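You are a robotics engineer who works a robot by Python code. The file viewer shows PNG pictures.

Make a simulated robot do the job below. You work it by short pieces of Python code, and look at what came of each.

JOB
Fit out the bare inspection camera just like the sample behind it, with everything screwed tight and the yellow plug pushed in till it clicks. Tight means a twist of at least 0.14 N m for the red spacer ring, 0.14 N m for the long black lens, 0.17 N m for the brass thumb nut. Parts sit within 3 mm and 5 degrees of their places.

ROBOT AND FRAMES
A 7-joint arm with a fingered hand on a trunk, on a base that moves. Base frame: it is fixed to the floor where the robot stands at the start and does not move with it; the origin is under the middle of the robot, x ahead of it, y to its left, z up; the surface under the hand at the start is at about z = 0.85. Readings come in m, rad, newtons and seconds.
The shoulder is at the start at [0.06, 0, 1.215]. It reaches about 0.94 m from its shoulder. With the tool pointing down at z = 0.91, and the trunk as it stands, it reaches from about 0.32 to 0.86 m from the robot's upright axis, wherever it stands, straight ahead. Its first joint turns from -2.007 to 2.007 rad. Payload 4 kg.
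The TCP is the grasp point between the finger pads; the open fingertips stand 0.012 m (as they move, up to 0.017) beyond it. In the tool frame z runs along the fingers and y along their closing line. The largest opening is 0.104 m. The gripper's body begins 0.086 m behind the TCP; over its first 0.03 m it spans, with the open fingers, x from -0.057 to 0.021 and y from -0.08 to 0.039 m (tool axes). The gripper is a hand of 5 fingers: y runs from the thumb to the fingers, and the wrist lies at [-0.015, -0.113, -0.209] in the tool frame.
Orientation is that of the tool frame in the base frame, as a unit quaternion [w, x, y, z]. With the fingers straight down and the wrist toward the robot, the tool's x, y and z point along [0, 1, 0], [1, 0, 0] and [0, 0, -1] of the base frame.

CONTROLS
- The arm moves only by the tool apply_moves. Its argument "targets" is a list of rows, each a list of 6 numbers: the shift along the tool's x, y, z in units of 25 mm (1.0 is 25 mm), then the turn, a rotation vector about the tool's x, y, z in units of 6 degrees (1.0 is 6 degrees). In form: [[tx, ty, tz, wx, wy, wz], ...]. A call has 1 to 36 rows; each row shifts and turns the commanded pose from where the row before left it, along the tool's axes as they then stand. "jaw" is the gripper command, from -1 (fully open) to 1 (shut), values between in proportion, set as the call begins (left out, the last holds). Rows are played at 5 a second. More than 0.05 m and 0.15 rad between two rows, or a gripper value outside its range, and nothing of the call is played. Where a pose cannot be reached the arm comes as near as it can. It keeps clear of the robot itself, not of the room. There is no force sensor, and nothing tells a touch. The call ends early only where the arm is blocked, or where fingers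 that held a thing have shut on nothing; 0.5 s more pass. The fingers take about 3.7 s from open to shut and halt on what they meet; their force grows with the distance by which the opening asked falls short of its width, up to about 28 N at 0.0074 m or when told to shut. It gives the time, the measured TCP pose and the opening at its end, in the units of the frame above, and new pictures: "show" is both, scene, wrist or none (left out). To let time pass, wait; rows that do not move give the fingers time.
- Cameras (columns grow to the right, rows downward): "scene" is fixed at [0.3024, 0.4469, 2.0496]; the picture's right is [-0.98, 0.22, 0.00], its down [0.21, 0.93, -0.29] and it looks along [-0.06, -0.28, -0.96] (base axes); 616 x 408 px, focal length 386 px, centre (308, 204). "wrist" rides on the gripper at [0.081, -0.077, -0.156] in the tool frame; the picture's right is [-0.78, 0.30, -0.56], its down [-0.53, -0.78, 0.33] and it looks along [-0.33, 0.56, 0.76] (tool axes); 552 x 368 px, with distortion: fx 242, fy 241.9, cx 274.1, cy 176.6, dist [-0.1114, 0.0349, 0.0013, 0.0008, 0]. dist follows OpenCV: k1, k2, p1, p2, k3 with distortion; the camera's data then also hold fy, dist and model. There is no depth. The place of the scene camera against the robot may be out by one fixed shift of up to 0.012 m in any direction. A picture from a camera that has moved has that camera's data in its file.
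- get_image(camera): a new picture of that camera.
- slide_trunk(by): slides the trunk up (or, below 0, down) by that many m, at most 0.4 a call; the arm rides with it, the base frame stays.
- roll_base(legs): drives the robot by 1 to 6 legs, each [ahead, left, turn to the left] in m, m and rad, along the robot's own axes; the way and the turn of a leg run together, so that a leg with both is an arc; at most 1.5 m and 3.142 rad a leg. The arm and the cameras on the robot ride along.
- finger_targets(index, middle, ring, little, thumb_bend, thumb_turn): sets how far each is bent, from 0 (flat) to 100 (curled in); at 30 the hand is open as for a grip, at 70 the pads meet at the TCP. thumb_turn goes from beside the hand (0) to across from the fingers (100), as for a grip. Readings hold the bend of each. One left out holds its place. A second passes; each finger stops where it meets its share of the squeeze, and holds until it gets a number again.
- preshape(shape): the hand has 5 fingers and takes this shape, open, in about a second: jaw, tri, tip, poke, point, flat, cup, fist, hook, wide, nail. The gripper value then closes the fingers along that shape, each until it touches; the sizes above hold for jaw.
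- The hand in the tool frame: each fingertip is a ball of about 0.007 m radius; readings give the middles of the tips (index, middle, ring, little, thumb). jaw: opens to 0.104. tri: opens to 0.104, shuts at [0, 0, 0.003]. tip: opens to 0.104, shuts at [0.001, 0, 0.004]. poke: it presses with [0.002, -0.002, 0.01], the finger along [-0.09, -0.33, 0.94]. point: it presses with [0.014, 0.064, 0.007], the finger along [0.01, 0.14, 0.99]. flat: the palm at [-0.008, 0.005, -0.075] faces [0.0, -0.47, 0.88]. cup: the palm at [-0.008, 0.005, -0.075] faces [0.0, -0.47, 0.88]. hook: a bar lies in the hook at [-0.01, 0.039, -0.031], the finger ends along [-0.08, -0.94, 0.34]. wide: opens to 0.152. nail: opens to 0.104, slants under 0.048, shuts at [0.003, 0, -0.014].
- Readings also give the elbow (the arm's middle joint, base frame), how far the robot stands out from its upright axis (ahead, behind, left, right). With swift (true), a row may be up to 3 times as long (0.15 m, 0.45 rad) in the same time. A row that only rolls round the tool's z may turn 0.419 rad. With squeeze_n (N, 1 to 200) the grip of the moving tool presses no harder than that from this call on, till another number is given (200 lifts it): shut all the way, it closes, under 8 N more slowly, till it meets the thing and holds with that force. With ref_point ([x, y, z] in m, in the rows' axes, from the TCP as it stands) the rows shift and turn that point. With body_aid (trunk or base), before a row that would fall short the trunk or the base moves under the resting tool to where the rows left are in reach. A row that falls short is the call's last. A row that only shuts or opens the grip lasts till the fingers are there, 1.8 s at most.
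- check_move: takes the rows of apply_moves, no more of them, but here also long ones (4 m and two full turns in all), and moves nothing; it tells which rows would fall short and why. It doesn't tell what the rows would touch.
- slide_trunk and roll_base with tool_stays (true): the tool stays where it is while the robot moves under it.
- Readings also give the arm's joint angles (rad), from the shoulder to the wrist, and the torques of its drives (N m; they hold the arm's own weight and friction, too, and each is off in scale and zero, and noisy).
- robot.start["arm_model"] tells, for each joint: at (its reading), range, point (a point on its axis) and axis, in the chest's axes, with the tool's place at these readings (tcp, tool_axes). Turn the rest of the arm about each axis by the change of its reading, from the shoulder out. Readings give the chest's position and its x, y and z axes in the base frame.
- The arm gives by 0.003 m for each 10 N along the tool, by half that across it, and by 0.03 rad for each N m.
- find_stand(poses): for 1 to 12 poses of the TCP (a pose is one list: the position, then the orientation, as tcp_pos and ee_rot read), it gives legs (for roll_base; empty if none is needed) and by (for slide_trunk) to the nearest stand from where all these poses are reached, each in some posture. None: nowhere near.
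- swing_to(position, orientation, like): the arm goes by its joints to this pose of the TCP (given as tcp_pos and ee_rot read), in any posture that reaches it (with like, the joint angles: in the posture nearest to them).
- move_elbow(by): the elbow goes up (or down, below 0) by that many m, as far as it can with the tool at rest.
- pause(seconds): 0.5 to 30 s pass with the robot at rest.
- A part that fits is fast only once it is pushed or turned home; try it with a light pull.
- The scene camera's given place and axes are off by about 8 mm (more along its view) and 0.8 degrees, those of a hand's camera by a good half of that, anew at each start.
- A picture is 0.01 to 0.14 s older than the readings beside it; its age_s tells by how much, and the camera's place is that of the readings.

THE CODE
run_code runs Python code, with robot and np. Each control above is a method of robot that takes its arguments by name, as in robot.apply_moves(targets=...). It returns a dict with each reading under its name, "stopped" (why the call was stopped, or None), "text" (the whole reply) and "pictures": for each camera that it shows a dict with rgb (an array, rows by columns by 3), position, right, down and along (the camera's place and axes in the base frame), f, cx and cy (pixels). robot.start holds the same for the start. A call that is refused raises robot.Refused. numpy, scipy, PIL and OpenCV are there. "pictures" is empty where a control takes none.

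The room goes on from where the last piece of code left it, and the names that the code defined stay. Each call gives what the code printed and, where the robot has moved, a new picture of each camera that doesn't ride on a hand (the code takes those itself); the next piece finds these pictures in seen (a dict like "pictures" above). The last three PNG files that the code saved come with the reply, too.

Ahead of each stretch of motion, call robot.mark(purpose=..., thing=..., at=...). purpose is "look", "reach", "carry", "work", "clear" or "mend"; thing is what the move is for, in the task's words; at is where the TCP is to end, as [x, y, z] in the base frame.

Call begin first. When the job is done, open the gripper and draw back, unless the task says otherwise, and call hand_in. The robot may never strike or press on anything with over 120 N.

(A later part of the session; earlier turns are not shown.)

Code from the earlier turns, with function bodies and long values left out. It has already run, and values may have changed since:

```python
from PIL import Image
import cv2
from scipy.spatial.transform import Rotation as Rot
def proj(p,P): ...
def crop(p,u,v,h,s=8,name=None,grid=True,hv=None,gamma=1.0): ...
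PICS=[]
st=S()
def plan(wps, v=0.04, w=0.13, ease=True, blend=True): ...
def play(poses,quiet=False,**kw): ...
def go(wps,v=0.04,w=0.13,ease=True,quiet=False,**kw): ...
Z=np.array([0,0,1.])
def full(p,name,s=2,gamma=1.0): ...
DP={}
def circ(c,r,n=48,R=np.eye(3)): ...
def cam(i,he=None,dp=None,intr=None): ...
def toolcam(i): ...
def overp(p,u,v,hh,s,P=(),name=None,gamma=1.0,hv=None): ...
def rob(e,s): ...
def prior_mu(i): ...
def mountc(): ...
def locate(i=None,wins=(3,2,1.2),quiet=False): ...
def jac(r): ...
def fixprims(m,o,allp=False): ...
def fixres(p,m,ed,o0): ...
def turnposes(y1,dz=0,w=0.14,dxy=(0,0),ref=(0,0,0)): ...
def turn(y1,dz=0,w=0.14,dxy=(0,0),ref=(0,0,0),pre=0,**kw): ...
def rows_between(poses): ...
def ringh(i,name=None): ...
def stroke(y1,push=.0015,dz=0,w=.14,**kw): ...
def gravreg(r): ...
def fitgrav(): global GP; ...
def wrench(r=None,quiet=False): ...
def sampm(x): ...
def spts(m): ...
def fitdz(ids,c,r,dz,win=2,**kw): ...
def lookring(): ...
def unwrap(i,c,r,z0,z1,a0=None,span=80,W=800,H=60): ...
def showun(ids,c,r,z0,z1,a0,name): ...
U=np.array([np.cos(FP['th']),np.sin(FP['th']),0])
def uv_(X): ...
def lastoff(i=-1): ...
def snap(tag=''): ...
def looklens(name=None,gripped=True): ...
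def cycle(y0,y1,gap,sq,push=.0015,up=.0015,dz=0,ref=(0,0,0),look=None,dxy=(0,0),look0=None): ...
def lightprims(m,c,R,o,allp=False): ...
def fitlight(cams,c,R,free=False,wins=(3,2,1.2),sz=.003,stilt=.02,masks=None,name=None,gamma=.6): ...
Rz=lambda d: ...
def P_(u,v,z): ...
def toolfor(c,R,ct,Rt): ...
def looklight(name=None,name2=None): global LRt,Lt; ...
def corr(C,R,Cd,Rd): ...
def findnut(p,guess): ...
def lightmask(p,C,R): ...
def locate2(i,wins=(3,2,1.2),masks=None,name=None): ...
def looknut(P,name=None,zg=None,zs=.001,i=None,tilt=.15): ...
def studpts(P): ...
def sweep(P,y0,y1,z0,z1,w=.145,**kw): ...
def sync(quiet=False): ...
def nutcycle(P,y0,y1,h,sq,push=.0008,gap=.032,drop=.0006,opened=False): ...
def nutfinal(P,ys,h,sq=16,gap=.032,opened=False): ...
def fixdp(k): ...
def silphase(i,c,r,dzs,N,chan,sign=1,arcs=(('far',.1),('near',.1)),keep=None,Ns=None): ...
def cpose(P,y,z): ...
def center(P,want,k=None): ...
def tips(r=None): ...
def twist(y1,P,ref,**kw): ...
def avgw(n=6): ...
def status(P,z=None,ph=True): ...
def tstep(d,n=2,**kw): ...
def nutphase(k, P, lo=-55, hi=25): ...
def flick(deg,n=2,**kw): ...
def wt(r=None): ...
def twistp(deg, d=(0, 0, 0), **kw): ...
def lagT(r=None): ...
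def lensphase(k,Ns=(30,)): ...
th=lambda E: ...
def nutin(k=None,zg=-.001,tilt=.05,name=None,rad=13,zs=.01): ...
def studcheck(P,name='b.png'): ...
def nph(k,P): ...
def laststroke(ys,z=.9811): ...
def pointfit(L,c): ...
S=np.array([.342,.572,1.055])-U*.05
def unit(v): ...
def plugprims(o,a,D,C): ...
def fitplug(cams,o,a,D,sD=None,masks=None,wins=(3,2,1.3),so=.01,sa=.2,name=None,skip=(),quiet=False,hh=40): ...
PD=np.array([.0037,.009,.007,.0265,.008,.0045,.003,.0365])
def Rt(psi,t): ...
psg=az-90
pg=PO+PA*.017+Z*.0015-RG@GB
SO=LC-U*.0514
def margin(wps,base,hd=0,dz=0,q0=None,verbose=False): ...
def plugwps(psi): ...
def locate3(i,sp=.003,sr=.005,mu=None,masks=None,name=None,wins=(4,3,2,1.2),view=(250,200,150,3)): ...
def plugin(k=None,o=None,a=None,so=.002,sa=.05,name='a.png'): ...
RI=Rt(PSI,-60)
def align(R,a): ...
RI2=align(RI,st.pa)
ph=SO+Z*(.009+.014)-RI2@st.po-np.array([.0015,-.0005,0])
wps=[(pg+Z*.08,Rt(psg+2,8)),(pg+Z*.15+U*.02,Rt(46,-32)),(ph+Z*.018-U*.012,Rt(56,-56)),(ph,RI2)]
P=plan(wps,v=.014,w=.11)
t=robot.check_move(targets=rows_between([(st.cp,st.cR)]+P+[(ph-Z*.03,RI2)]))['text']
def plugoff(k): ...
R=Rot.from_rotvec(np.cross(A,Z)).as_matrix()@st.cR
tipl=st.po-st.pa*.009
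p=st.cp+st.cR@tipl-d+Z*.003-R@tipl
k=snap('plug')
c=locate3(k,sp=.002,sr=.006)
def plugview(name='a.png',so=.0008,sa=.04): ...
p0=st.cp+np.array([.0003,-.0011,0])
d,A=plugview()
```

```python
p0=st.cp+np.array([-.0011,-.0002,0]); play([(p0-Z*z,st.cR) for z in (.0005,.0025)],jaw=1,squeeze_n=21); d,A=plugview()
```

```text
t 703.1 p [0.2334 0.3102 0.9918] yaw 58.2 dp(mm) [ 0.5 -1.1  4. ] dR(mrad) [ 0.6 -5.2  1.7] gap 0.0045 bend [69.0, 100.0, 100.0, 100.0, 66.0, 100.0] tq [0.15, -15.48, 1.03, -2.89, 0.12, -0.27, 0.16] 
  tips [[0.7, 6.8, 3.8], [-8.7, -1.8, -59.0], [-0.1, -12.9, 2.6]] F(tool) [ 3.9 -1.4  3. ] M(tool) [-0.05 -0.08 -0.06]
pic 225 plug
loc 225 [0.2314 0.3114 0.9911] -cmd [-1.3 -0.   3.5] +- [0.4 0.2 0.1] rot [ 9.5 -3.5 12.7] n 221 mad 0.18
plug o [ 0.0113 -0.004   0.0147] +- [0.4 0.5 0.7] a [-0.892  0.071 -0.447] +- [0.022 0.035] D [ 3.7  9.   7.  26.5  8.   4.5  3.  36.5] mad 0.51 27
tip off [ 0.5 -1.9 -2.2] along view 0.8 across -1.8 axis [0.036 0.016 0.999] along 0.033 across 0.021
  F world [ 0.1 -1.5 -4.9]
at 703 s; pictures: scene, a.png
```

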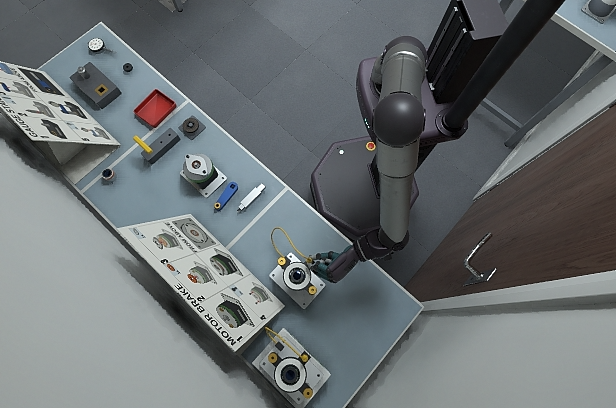

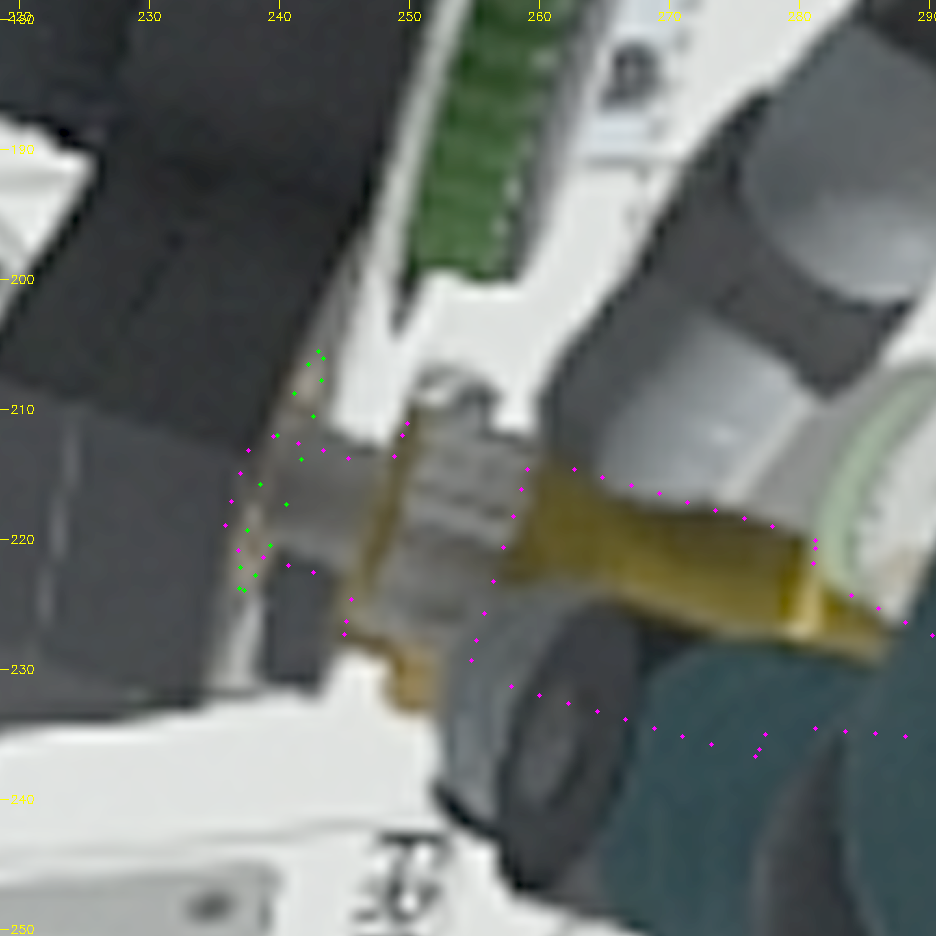

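```python
def sideview(k,s=22,W=.036,z0=-.006,z1=.036,gamma=.6):
    c=cam(k); v=unit((SO-c['position'])*[1,1,0]); w=np.cross(Z,v); n=int(W*1e3*s); m=int((z1-z0)*1e3*s); A,B=np.meshgrid(np.linspace(W/2,-W/2,n),np.linspace(z1,z0,m))
    uv=proj(c,SO+A.reshape(-1,1)*w+B.reshape(-1,1)*Z).reshape(m,n,2).astype(np.float32); im=cv2.remap(c['rgb'],uv[...,0],uv[...,1],cv2.INTER_CUBIC); im=(255*(im/255.)**gamma).astype(np.uint8)
    for a in (-7,-4,0,4,7):
        x=int(n/2-a*s); im[::6,x]=(0,255,0) if a else (255,0,0)
    for z in (0,5,10,26.5): im[int((z1*1e3-z)*s),::6]=(0,255,255)
    cv2.putText(im,str(k),(5,20),0,.6,(255,0,0),2); return im
Image.fromarray(np.hstack([sideview(k,s=17) for k in (223,224,225)])).save('a.png')
```

```text
at 703 s; pictures: a.png
```

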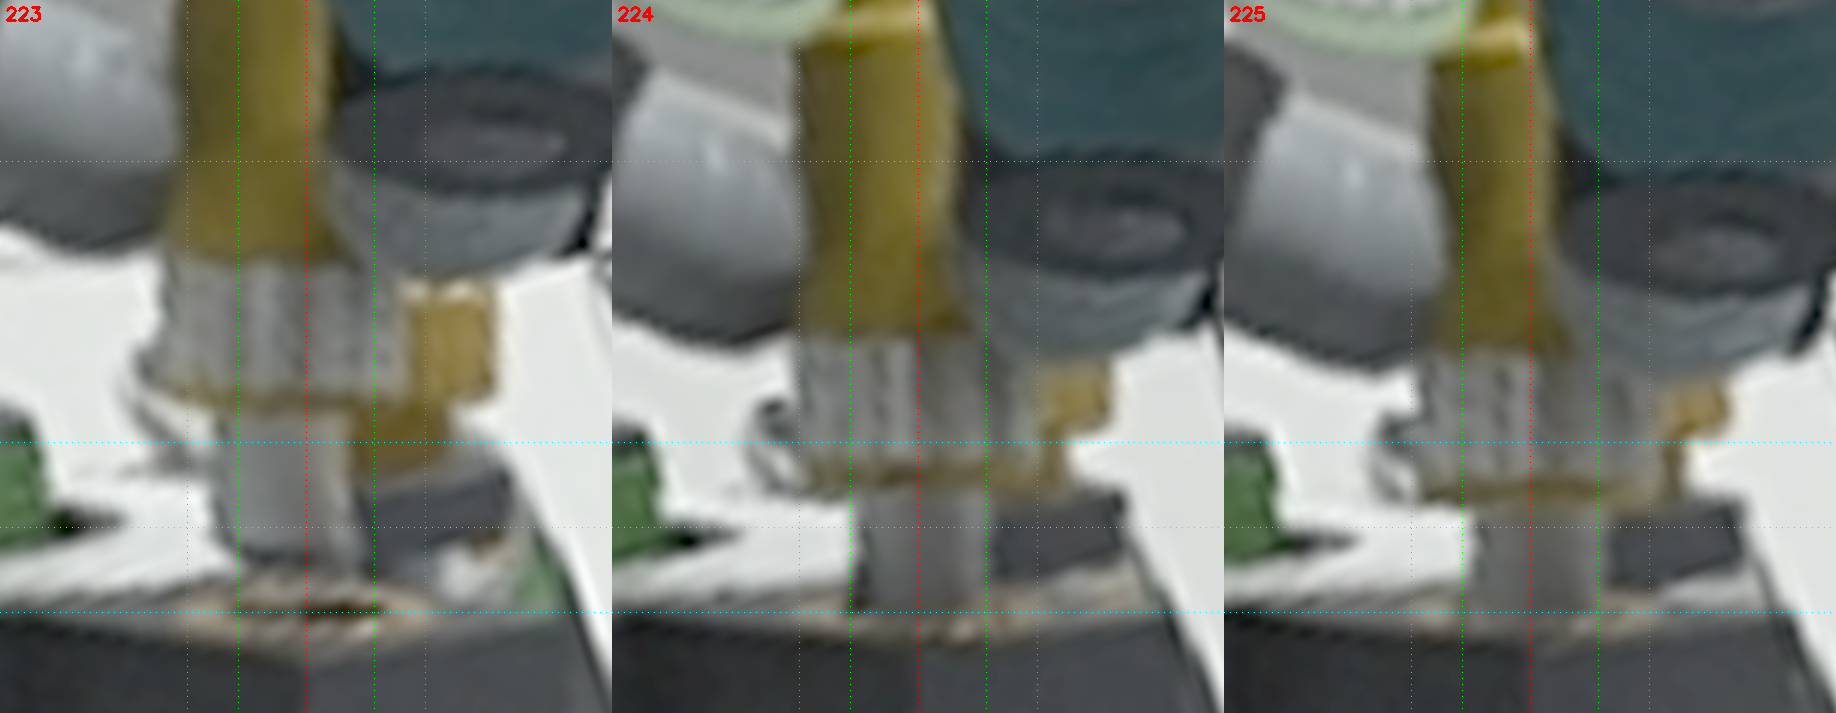

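```python
def pivot(deg,az,C,dz=0,n=2,dxy=(0,0),**kw):
    # lean the plug's top toward azimuth az, about the world point C (given in the commanded frame)
    ax=np.cross(Z,[np.cos(np.radians(az)),np.sin(np.radians(az)),0]); p0,R0=st.cp.copy(),st.cR.copy(); P=[]
    for f in np.arange(1,n+1)/n:
        Q=Rot.from_rotvec(ax*np.radians(deg)*f).as_matrix(); P.append((C+Q@(p0-C)+np.array([*dxy,dz])*f,Q@R0))
    return play(P,**kw)
c=cam(225); C=st.cp+(SO-Z*.002-c['tp'])
pivot(6,162,C,dz=.001,jaw=1,squeeze_n=18); d,A=plugview(None)
Image.fromarray(np.hstack([sideview(k,s=17) for k in (224,225,len(PICS)-1)])).save('a.png')
```

```text
t 704.0 p [0.2282 0.3126 0.9899] yaw 58.5 dp(mm) [-2.   0.4  1.9] dR(mrad) [4.5 2.2 4.4] gap 0.0038 bend [69.0, 100.0, 100.0, 100.0, 66.0, 100.0] tq [-0.02, -16.93, 0.89, -2.53, -0.04, -0.6, 0.18] 
  tips [[1.8, 6.7, 3.8], [-8.7, -1.8, -59.0], [-0.1, -12.9, 2.6]] F(tool) [ 2.3 -2.4  1.6] M(tool) [-0.23 -0.01 -0.04]
pic 226 plug
loc 226 [0.2271 0.3122 0.9899] -cmd [-3.3 -0.   1.9] +- [0.4 0.2 0.1] rot [14.3 -4.4 18.4] n 256 mad 0.25
plug o [ 0.0113 -0.0043  0.0148] +- [0.4 0.5 0.7] a [-0.891  0.098 -0.442] +- [0.02  0.035] D [ 3.7  9.   7.  26.5  8.   4.5  3.  36.5] mad 0.40 24
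tip off [-1.4 -2.2 -2.8] along view -1.1 across -2.3 axis [-0.047  0.063  0.997] along -0.055 across 0.056
  F world [-0.6 -2.2 -2.9]
at 704 s; pictures: scene, a.png
```

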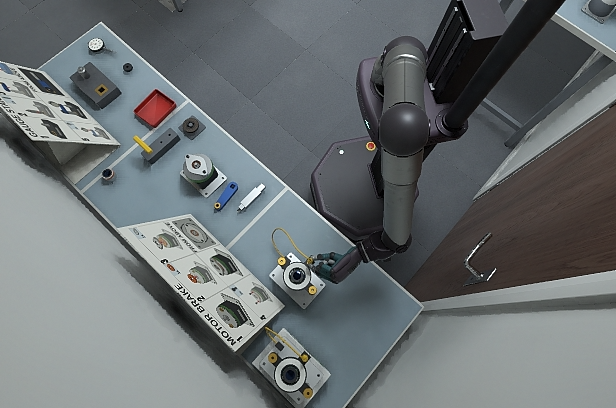

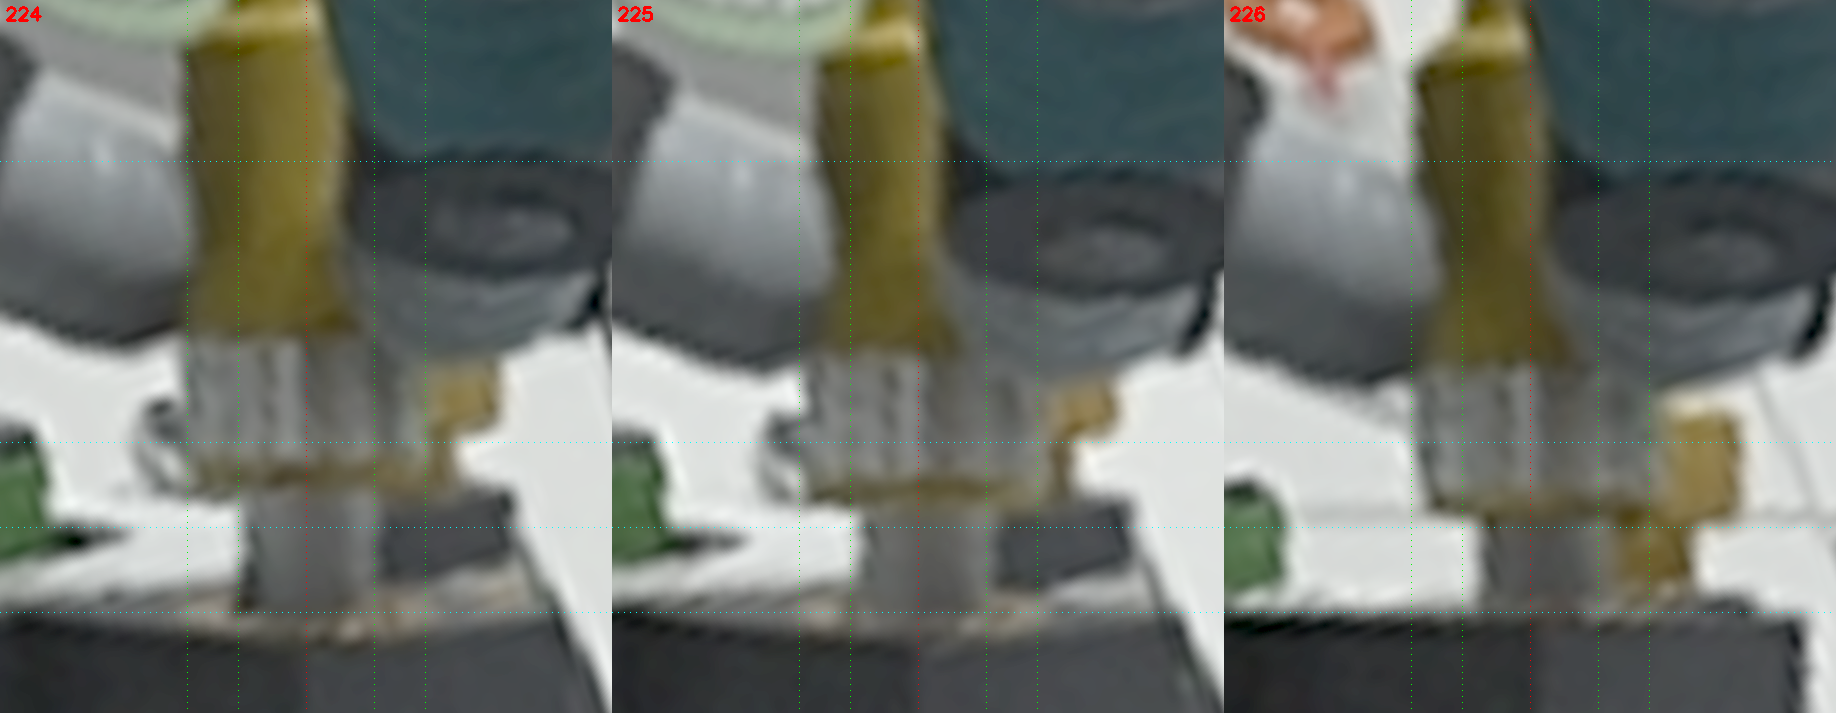

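```python
p0=st.cp+np.array([.0003,.0003,0]); play([(p0-Z*z,st.cR) for z in (.0012,.0028)]); d,A=plugview(None)
Image.fromarray(np.hstack([sideview(k,s=17) for k in (225,226,len(PICS)-1)])).save('a.png')
```

```text
t 704.8 p [0.2309 0.3127 0.9882] yaw 58.6 dp(mm) [0.2 0.1 2.9] dR(mrad) [-0.1 -2.7  4.2] gap 0.0043 bend [70.0, 100.0, 100.0, 100.0, 66.0, 100.0] tq [0.46, -14.5, 1.03, -2.36, 0.27, 0.16, 0.33] 
  tips [[0.8, 7.4, 4.9], [-8.7, -1.8, -59.0], [-0.9, -14.3, 2.7]] F(tool) [ 6.4 -0.9  4.1] M(tool) [-0.08 -0.07  0.03]
pic 227 plug
loc 227 [0.2271 0.3125 0.9885] -cmd [-3.3  0.   3.1] +- [0.4 0.2 0.1] rot [ 15.3 -11.2  17.9] n 243 mad 0.21
plug o [ 0.0107 -0.0045  0.0147] +- [0.4 0.5 0.7] a [-0.896  0.108 -0.431] +- [0.02  0.035] D [ 3.7  9.   7.  26.5  8.   4.5  3.  36.5] mad 0.45 24
tip off [-1.4 -2.2 -3.6] along view -1.1 across -2.4 axis [-0.039  0.065  0.997] along -0.047 across 0.059
  F world [ 0.9 -1.2 -7.5]
at 705 s; pictures: scene, a.png
```

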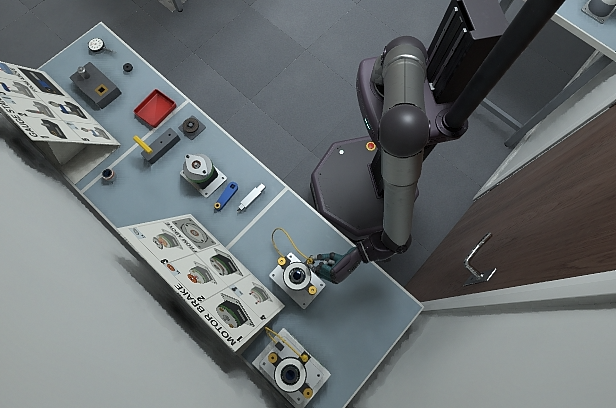

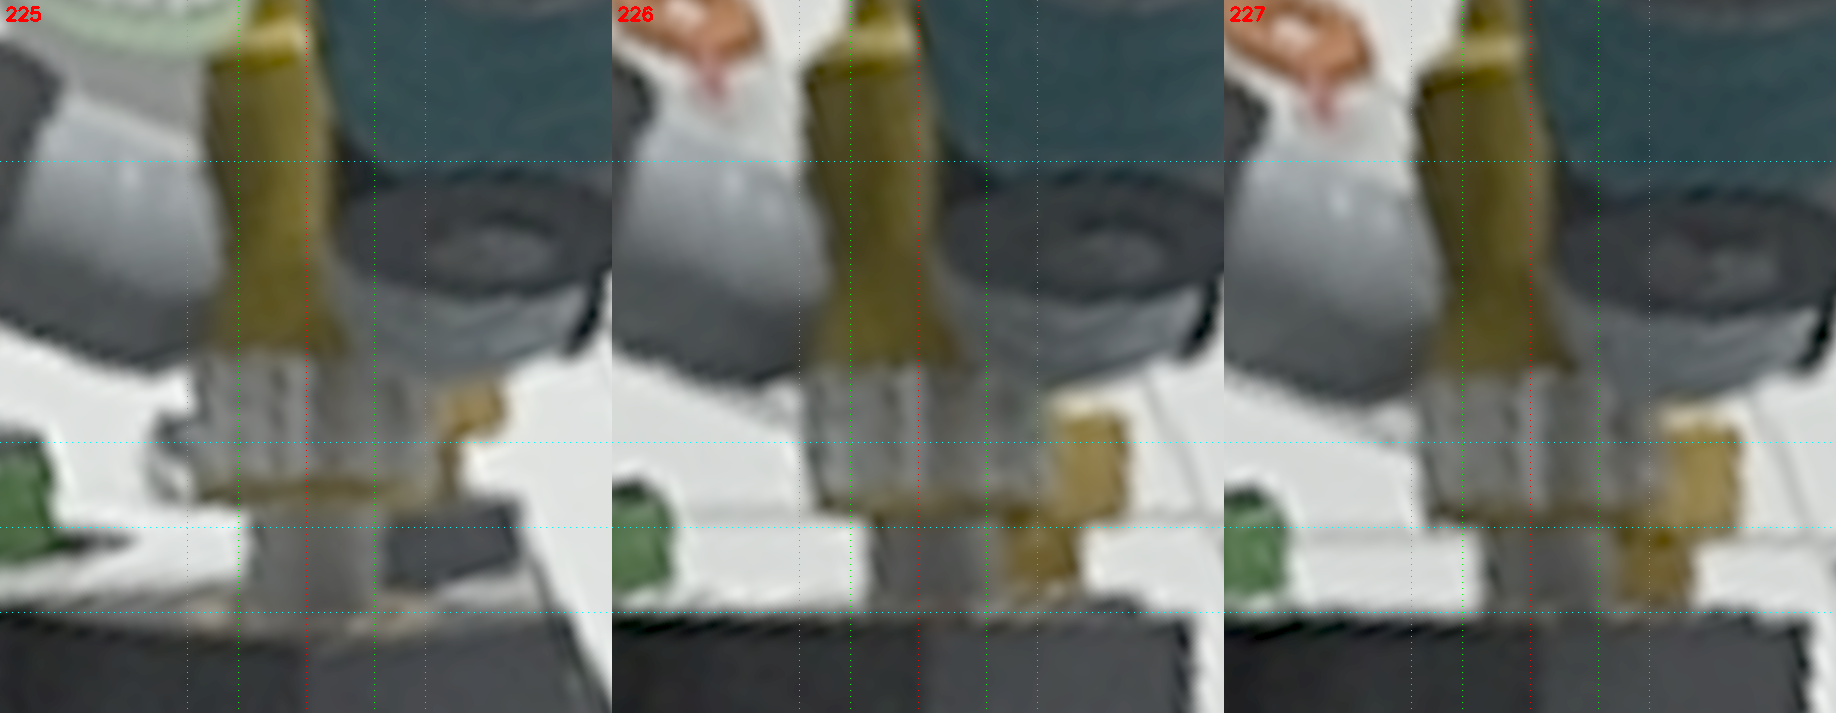

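```python
p0=st.cp+np.array([.0006,-.0008,0]); play([(p0-Z*z,st.cR) for z in (.0006,.0018)]); d,A=plugview(None)
Image.fromarray(np.hstack([sideview(k,s=17) for k in (226,227,len(PICS)-1)])).save('a.png')
```

```text
t 705.5 p [0.2309 0.3122 0.9879] yaw 58.5 dp(mm) [-0.2  0.5  4.3] dR(mrad) [ 2.9 -2.8  3. ] gap 0.0043 bend [70.0, 100.0, 100.0, 100.0, 66.0, 100.0] tq [1.29, -13.58, 0.89, -1.85, 0.47, 0.49, 0.32] 
  tips [[0.8, 7.4, 4.9], [-8.7, -1.8, -59.0], [-0.4, -14.0, 3.5]] F(tool) [ 7.8 -0.9  6.1] M(tool) [-0.16 -0.04 -0.04]
pic 228 plug
loc 228 [0.2272 0.3121 0.9881] -cmd [-3.5  0.4  4.6] +- [0.4 0.2 0.1] rot [ 17.1 -12.3  18.1] n 243 mad 0.21
plug o [ 0.0105 -0.0048  0.0147] +- [0.4 0.5 0.7] a [-0.902  0.114 -0.417] +- [0.021 0.035] D [ 3.7  9.   7.  26.5  8.   4.5  3.  36.5] mad 0.39 22
tip off [-1.5 -2.8 -3.8] along view -1.2 across -3.0 axis [-0.023  0.061  0.998] along -0.031 across 0.057
  F world [ 2.1 -1.8 -9.5]
at 705 s; pictures: scene, a.png
```

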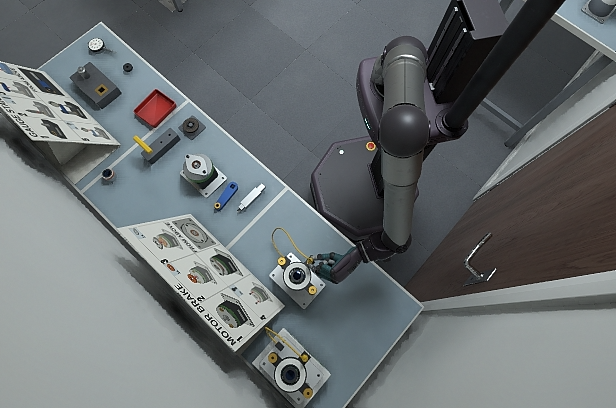

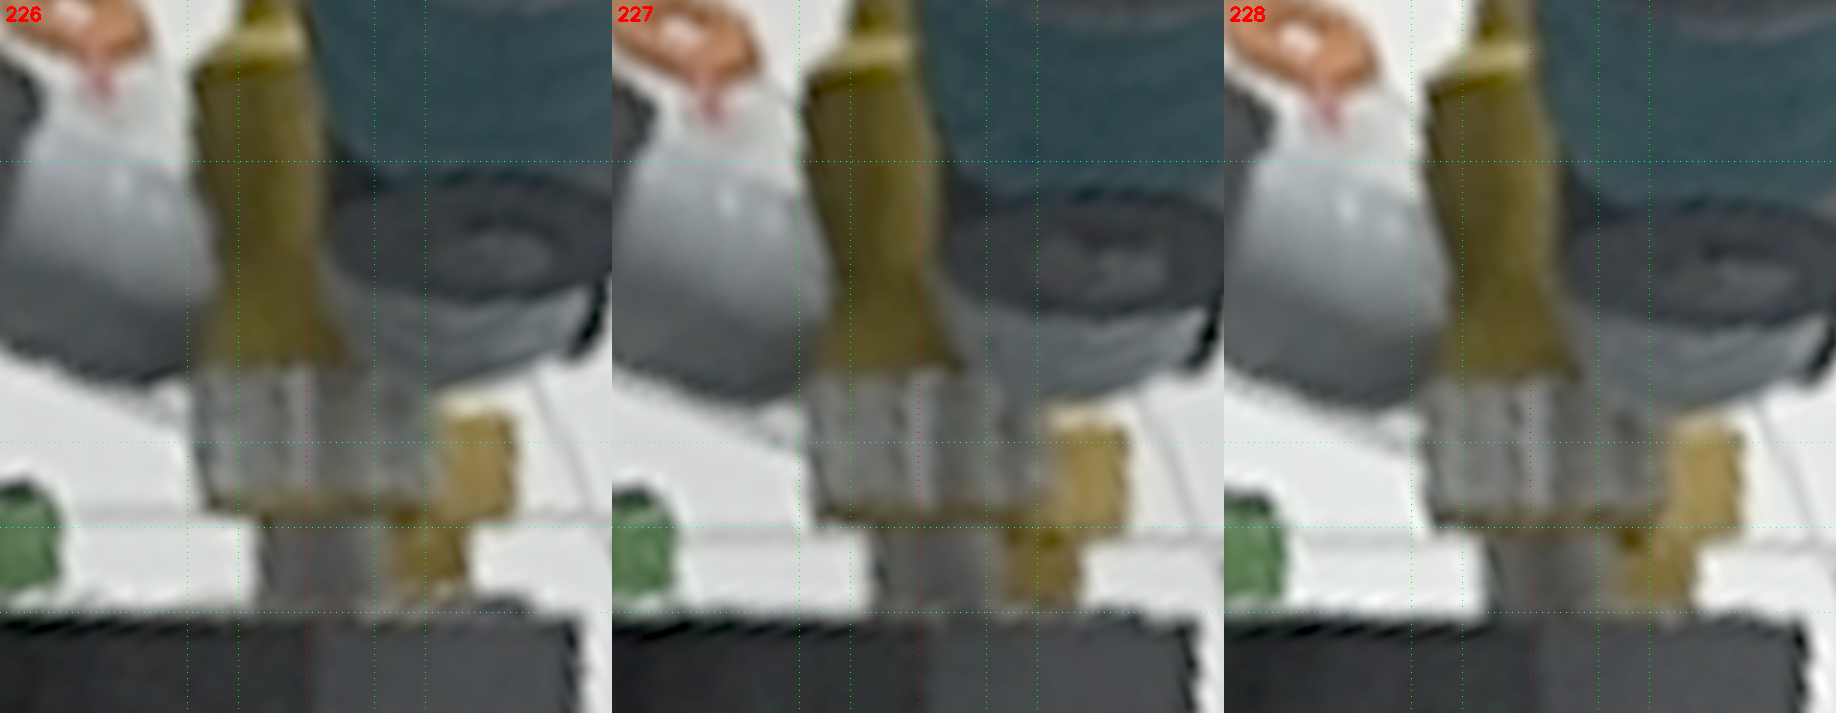

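```python
p0=st.cp+np.array([.0003,0,0]); play([(p0-Z*z,st.cR) for z in (.001,.002)]); d,A=plugview(None)
Image.fromarray(np.hstack([sideview(k,s=17) for k in (227,228,len(PICS)-1)])).save('a.png')
Image.fromarray(np.hstack([crop(PICS[j],*proj(cam(j),S)[0],30,10,gamma=.7) for j in (222,224,228)])).save('b.png')
```

```text
t 706.2 p [0.2292 0.3127 0.9863] yaw 58.5 dp(mm) [-1.8  1.   4.8] dR(mrad) [ 3.1 -3.4  3.6] gap 0.0044 bend [69.0, 100.0, 100.0, 100.0, 66.0, 100.0] tq [0.6, -12.51, 0.95, -1.79, 0.75, 0.97, 0.43] 
  tips [[0.8, 7.4, 4.9], [-8.7, -1.8, -59.0], [-1.5, -14.1, 2.3]] F(tool) [10.2 -0.6  6. ] M(tool) [ 0.07 -0.09  0.02]
pic 229 plug
loc 229 [0.2275 0.3125 0.9866] -cmd [-3.8  0.9  5.2] +- [0.3 0.2 0.1] rot [ 17.6 -10.6  16.2] n 225 mad 0.16
plug o [ 0.0101 -0.0049  0.0145] +- [0.4 0.5 0.7] a [-0.898  0.139 -0.417] +- [0.021 0.034] D [ 3.7  9.   7.  26.5  8.   4.5  3.  36.5] mad 0.39 23
tip off [-1.5 -2.7 -4.9] along view -1.1 across -2.9 axis [-0.01   0.082  0.997] along -0.021 across 0.080
  F world [  1.6  -0.8 -11.7]
at 706 s; pictures: scene, a.png, b.png
```

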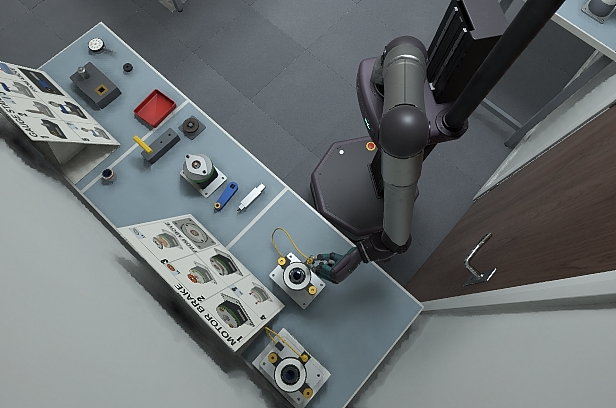

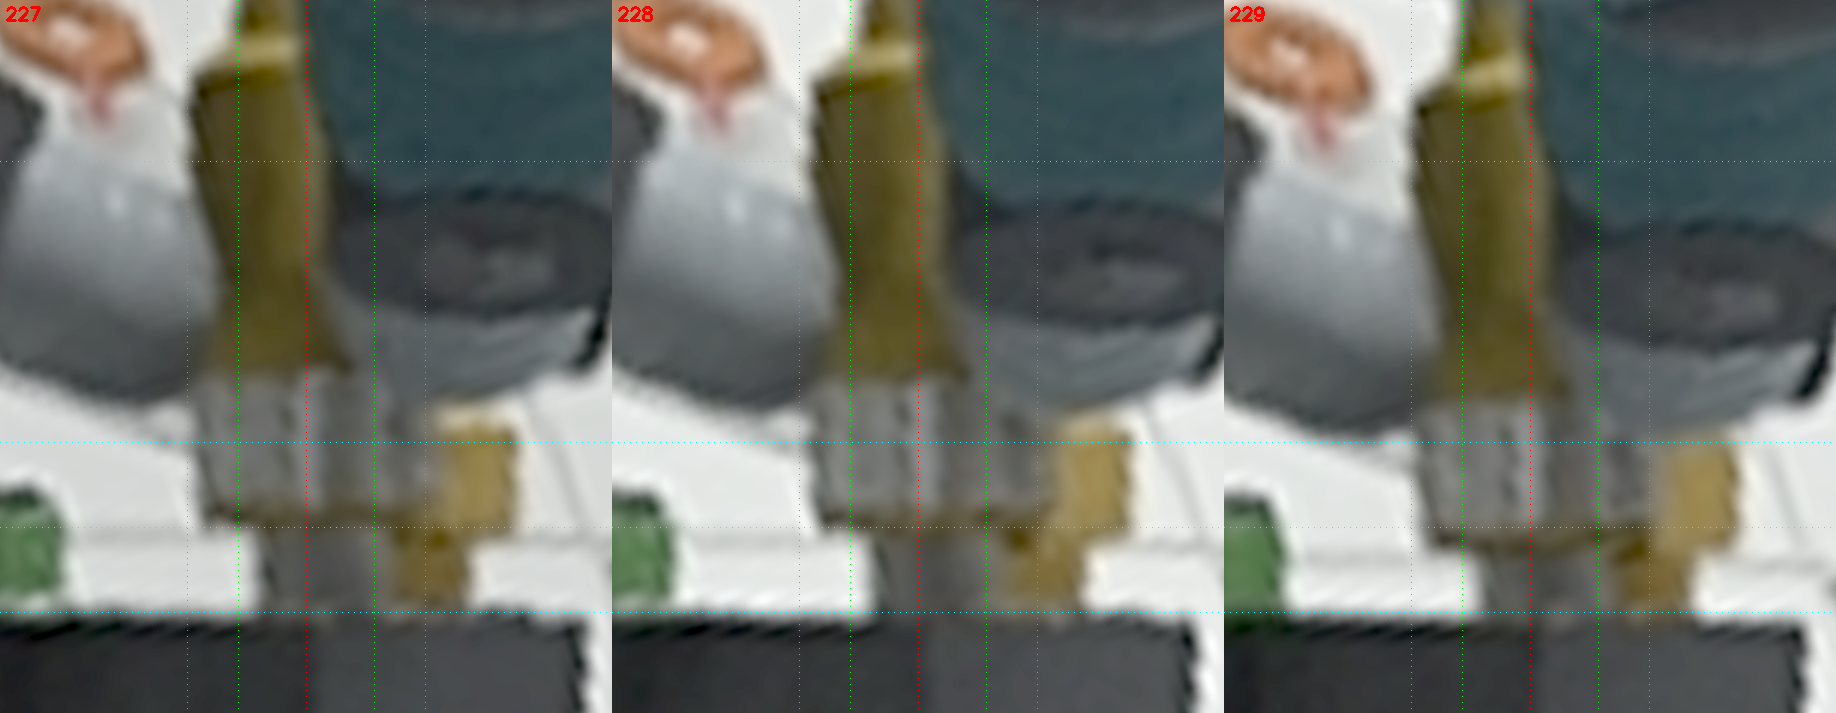

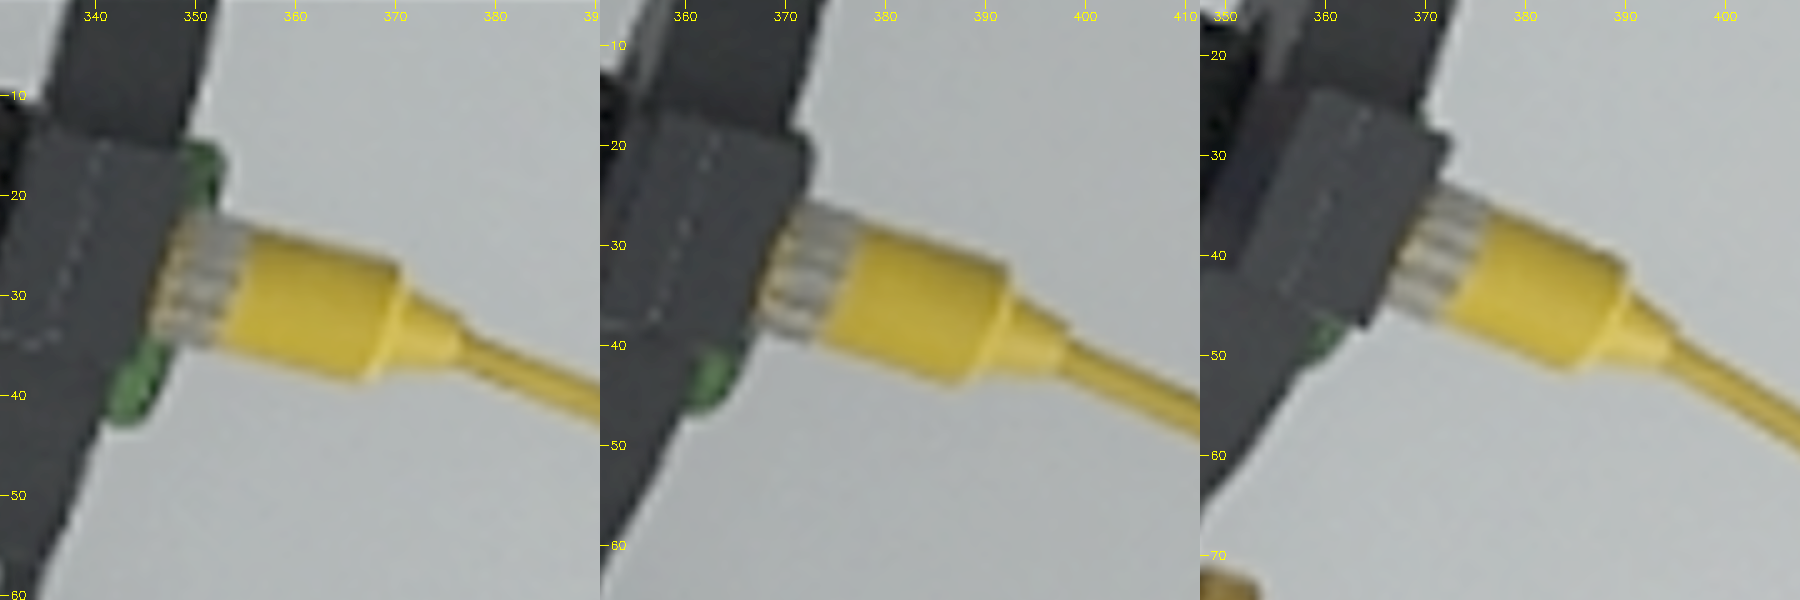

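```python
for j in range(2):
    p0=st.cp+np.array([.0002,-.0002,0]); play([(p0-Z*z,st.cR) for z in (.0013,.0026)]); d,A=plugview(None)
    if st.r['finger_gap']<.002 or st.r['stopped'] or d[2]<-.0086: break
Image.fromarray(np.hstack([sideview(k,s=17) for k in range(len(PICS)-3,len(PICS))])).save('a.png')
```

```text
t 706.9 p [0.2305 0.3124 0.9826] yaw 58.6 dp(mm) [-1.   1.   3.7] dR(mrad) [ 0.2 -2.2  4.2] gap 0.0046 bend [69.0, 100.0, 100.0, 100.0, 66.0, 100.0] tq [1.38, -13.38, 0.77, -2.0, 0.51, 0.67, 0.4] 
  tips [[0.8, 7.4, 4.9], [-8.7, -1.8, -59.0], [-0.1, -14.7, 3.1]] F(tool) [8.7 0.  6.6] M(tool) [-0.04 -0.04  0.01]
pic 230 plug
loc 230 [0.2295 0.3119 0.9835] -cmd [-1.9  0.3  4.5] +- [0.4 0.2 0.2] rot [13.4 -2.  14.4] n 202 mad 0.18
plug o [ 0.01   -0.0049  0.0146] +- [0.4 0.5 0.7] a [-0.904  0.136 -0.406] +- [0.022 0.036] D [ 3.7  9.   7.  26.5  8.   4.5  3.  36.5] mad 0.42 22
tip off [ 0.3 -3.4 -7.9] along view 0.8 across -3.3 axis [0.008 0.078 0.997] along -0.003 across 0.078
  F world [  2.8  -1.  -10.5]
t 707.7 p [0.2318 0.3119 0.9822] yaw 58.6 dp(mm) [0.2 0.5 5.8] dR(mrad) [ 3.7 -6.5  4. ] gap 0.0046 bend [69.0, 100.0, 100.0, 100.0, 66.0, 100.0] tq [1.16, -10.67, 1.27, -1.28, 0.91, 1.78, 0.56] 
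  tips [[0.8, 7.4, 4.9], [-8.7, -1.8, -59.0], [-1.1, -14.0, 2.5]] F(tool) [13.8  0.5  8.4] M(tool) [ 0.02 -0.07  0.02]
pic 231 plug
loc 231 [0.2297 0.3123 0.9824] -cmd [-1.9  1.1  6.1] +- [0.4 0.2 0.2] rot [12.7 -4.2 11.5] n 168 mad 0.16
plug o [ 0.0095 -0.0048  0.0144] +- [0.4 0.5 0.7] a [-0.911  0.13  -0.39 ] +- [0.021 0.035] D [ 3.7  9.   7.  26.5  8.   4.5  3.  36.5] mad 0.31 20
tip off [ 0.5 -2.8 -8.4] along view 0.9 across -2.7 axis [0.018 0.064 0.998] along 0.008 across 0.066
  F world [  3.   -0.2 -15.9]
at 708 s; pictures: scene, a.png
```

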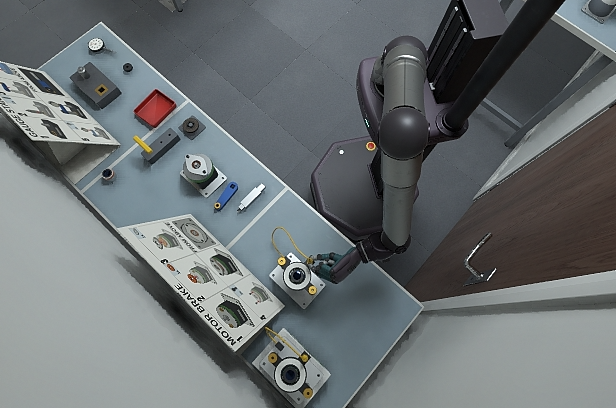

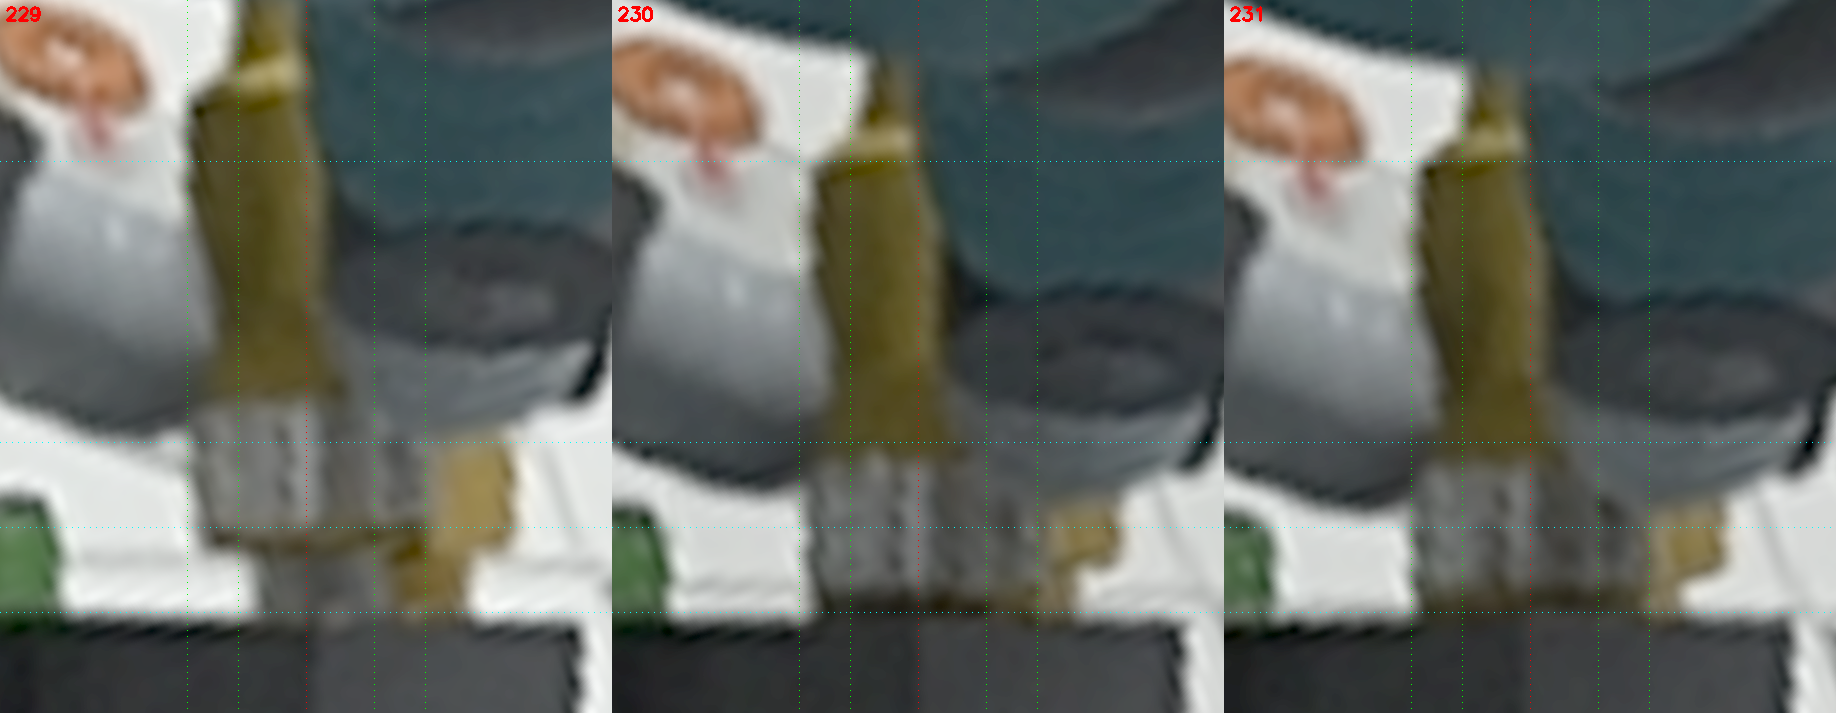

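```python
p0=st.cp+np.array([-.0005,0,0]); play([(p0+Z*z,st.cR) for z in (.003,.006,.0085)]); d,A=plugview(None)
Image.fromarray(np.hstack([sideview(k,s=17) for k in range(len(PICS)-3,len(PICS))])).save('a.png')
```

```text
t 708.8 p [0.2304 0.3109 0.9857] yaw 58.5 dp(mm) [-0.7 -0.3  0.9] dR(mrad) [-0.2  2.4  2.9] gap 0.0047 bend [70.0, 100.0, 100.0, 100.0, 66.0, 100.0] tq [1.66, -19.45, -0.55, -4.6, -0.71, -1.72, 0.0] 
  tips [[0.8, 7.4, 4.9], [-8.7, -1.8, -59.0], [2.6, -14.1, 2.8]] F(tool) [-2.4  1.1  2.8] M(tool) [-0.1  -0.07 -0.04]
pic 232 plug
loc 232 [0.2288 0.311  0.9857] -cmd [-2.3 -0.3  0.9] +- [0.4 0.2 0.1] rot [10.3  2.6 17.3] n 216 mad 0.16
plug o [ 0.0104 -0.0053  0.0151] +- [0.4 0.5 0.7] a [-0.904  0.146 -0.402] +- [0.024 0.037] D [ 3.7  9.   7.  26.5  8.   4.5  3.  36.5] mad 0.46 18
tip off [-0.5 -5.  -6.3] along view 0.2 across -5.0 axis [0.021 0.088 0.996] along 0.009 across 0.090
  F world [ 3.5 -1.   1.2]
at 709 s; pictures: scene, a.png
```

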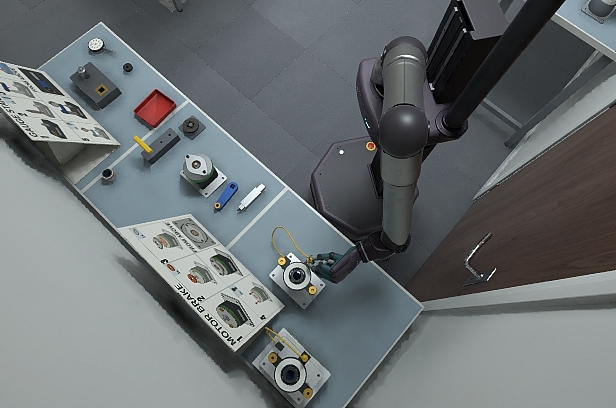

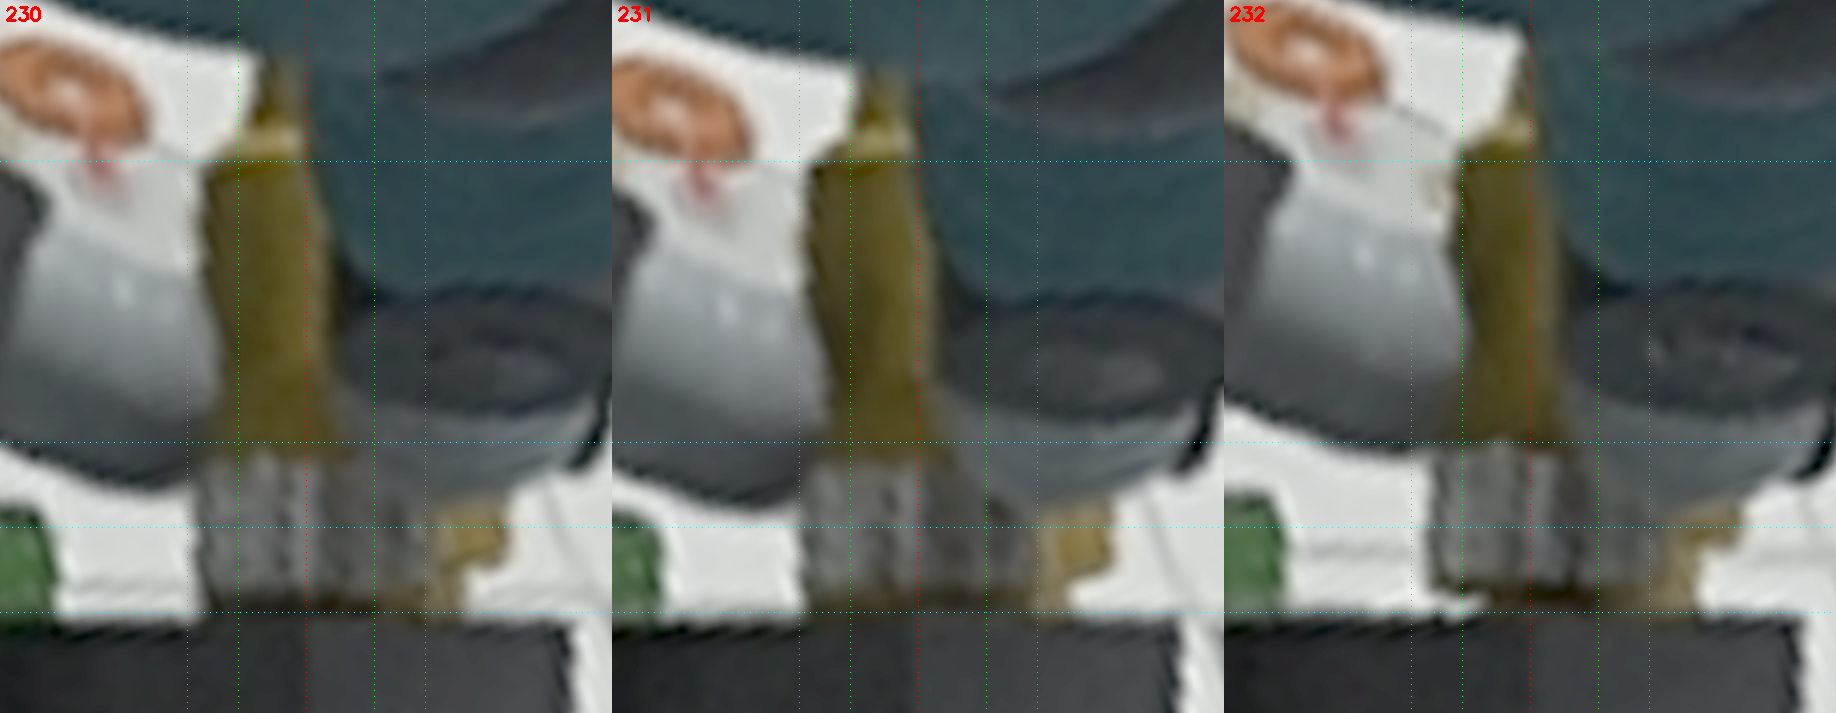

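```python
p0=st.cp+np.array([-.0013,.0008,0]); play([(p0+Z*z,st.cR) for z in (.0005,.002)]); d,A=plugview(None)
Image.fromarray(np.hstack([sideview(k,s=17) for k in range(len(PICS)-3,len(PICS))])).save('a.png')
```

```text
t 709.4 p [0.2304 0.311  0.9859] yaw 58.4 dp(mm) [ 0.6 -1.1 -0.9] dR(mrad) [-1.1  5.4  2.3] gap 0.0046 bend [70.0, 100.0, 100.0, 100.0, 66.0, 100.0] tq [-0.05, -21.61, 0.61, -5.07, -1.03, -1.86, -0.02] 
  tips [[0.8, 7.4, 4.9], [-8.7, -1.8, -59.0], [2.6, -14.1, 2.8]] F(tool) [-4.   0.6 -1.6] M(tool) [ 0.   -0.   -0.08]
pic 233 plug
loc 233 [0.2287 0.311  0.9858] -cmd [-1.  -1.  -1.1] +- [0.4 0.2 0.1] rot [11.2 -0.2 16.4] n 218 mad 0.17
plug o [ 0.0105 -0.0057  0.0155] +- [0.4 0.5 0.7] a [-0.902  0.151 -0.404] +- [0.023 0.037] D [ 3.7  9.   7.  26.5  8.   4.5  3.  36.5] mad 0.44 21
tip off [-0.4 -5.4 -6.4] along view 0.3 across -5.5 axis [0.019 0.093 0.995] along 0.006 across 0.095
  F world [0.3 0.3 4.3]
at 709 s; pictures: scene, a.png
```

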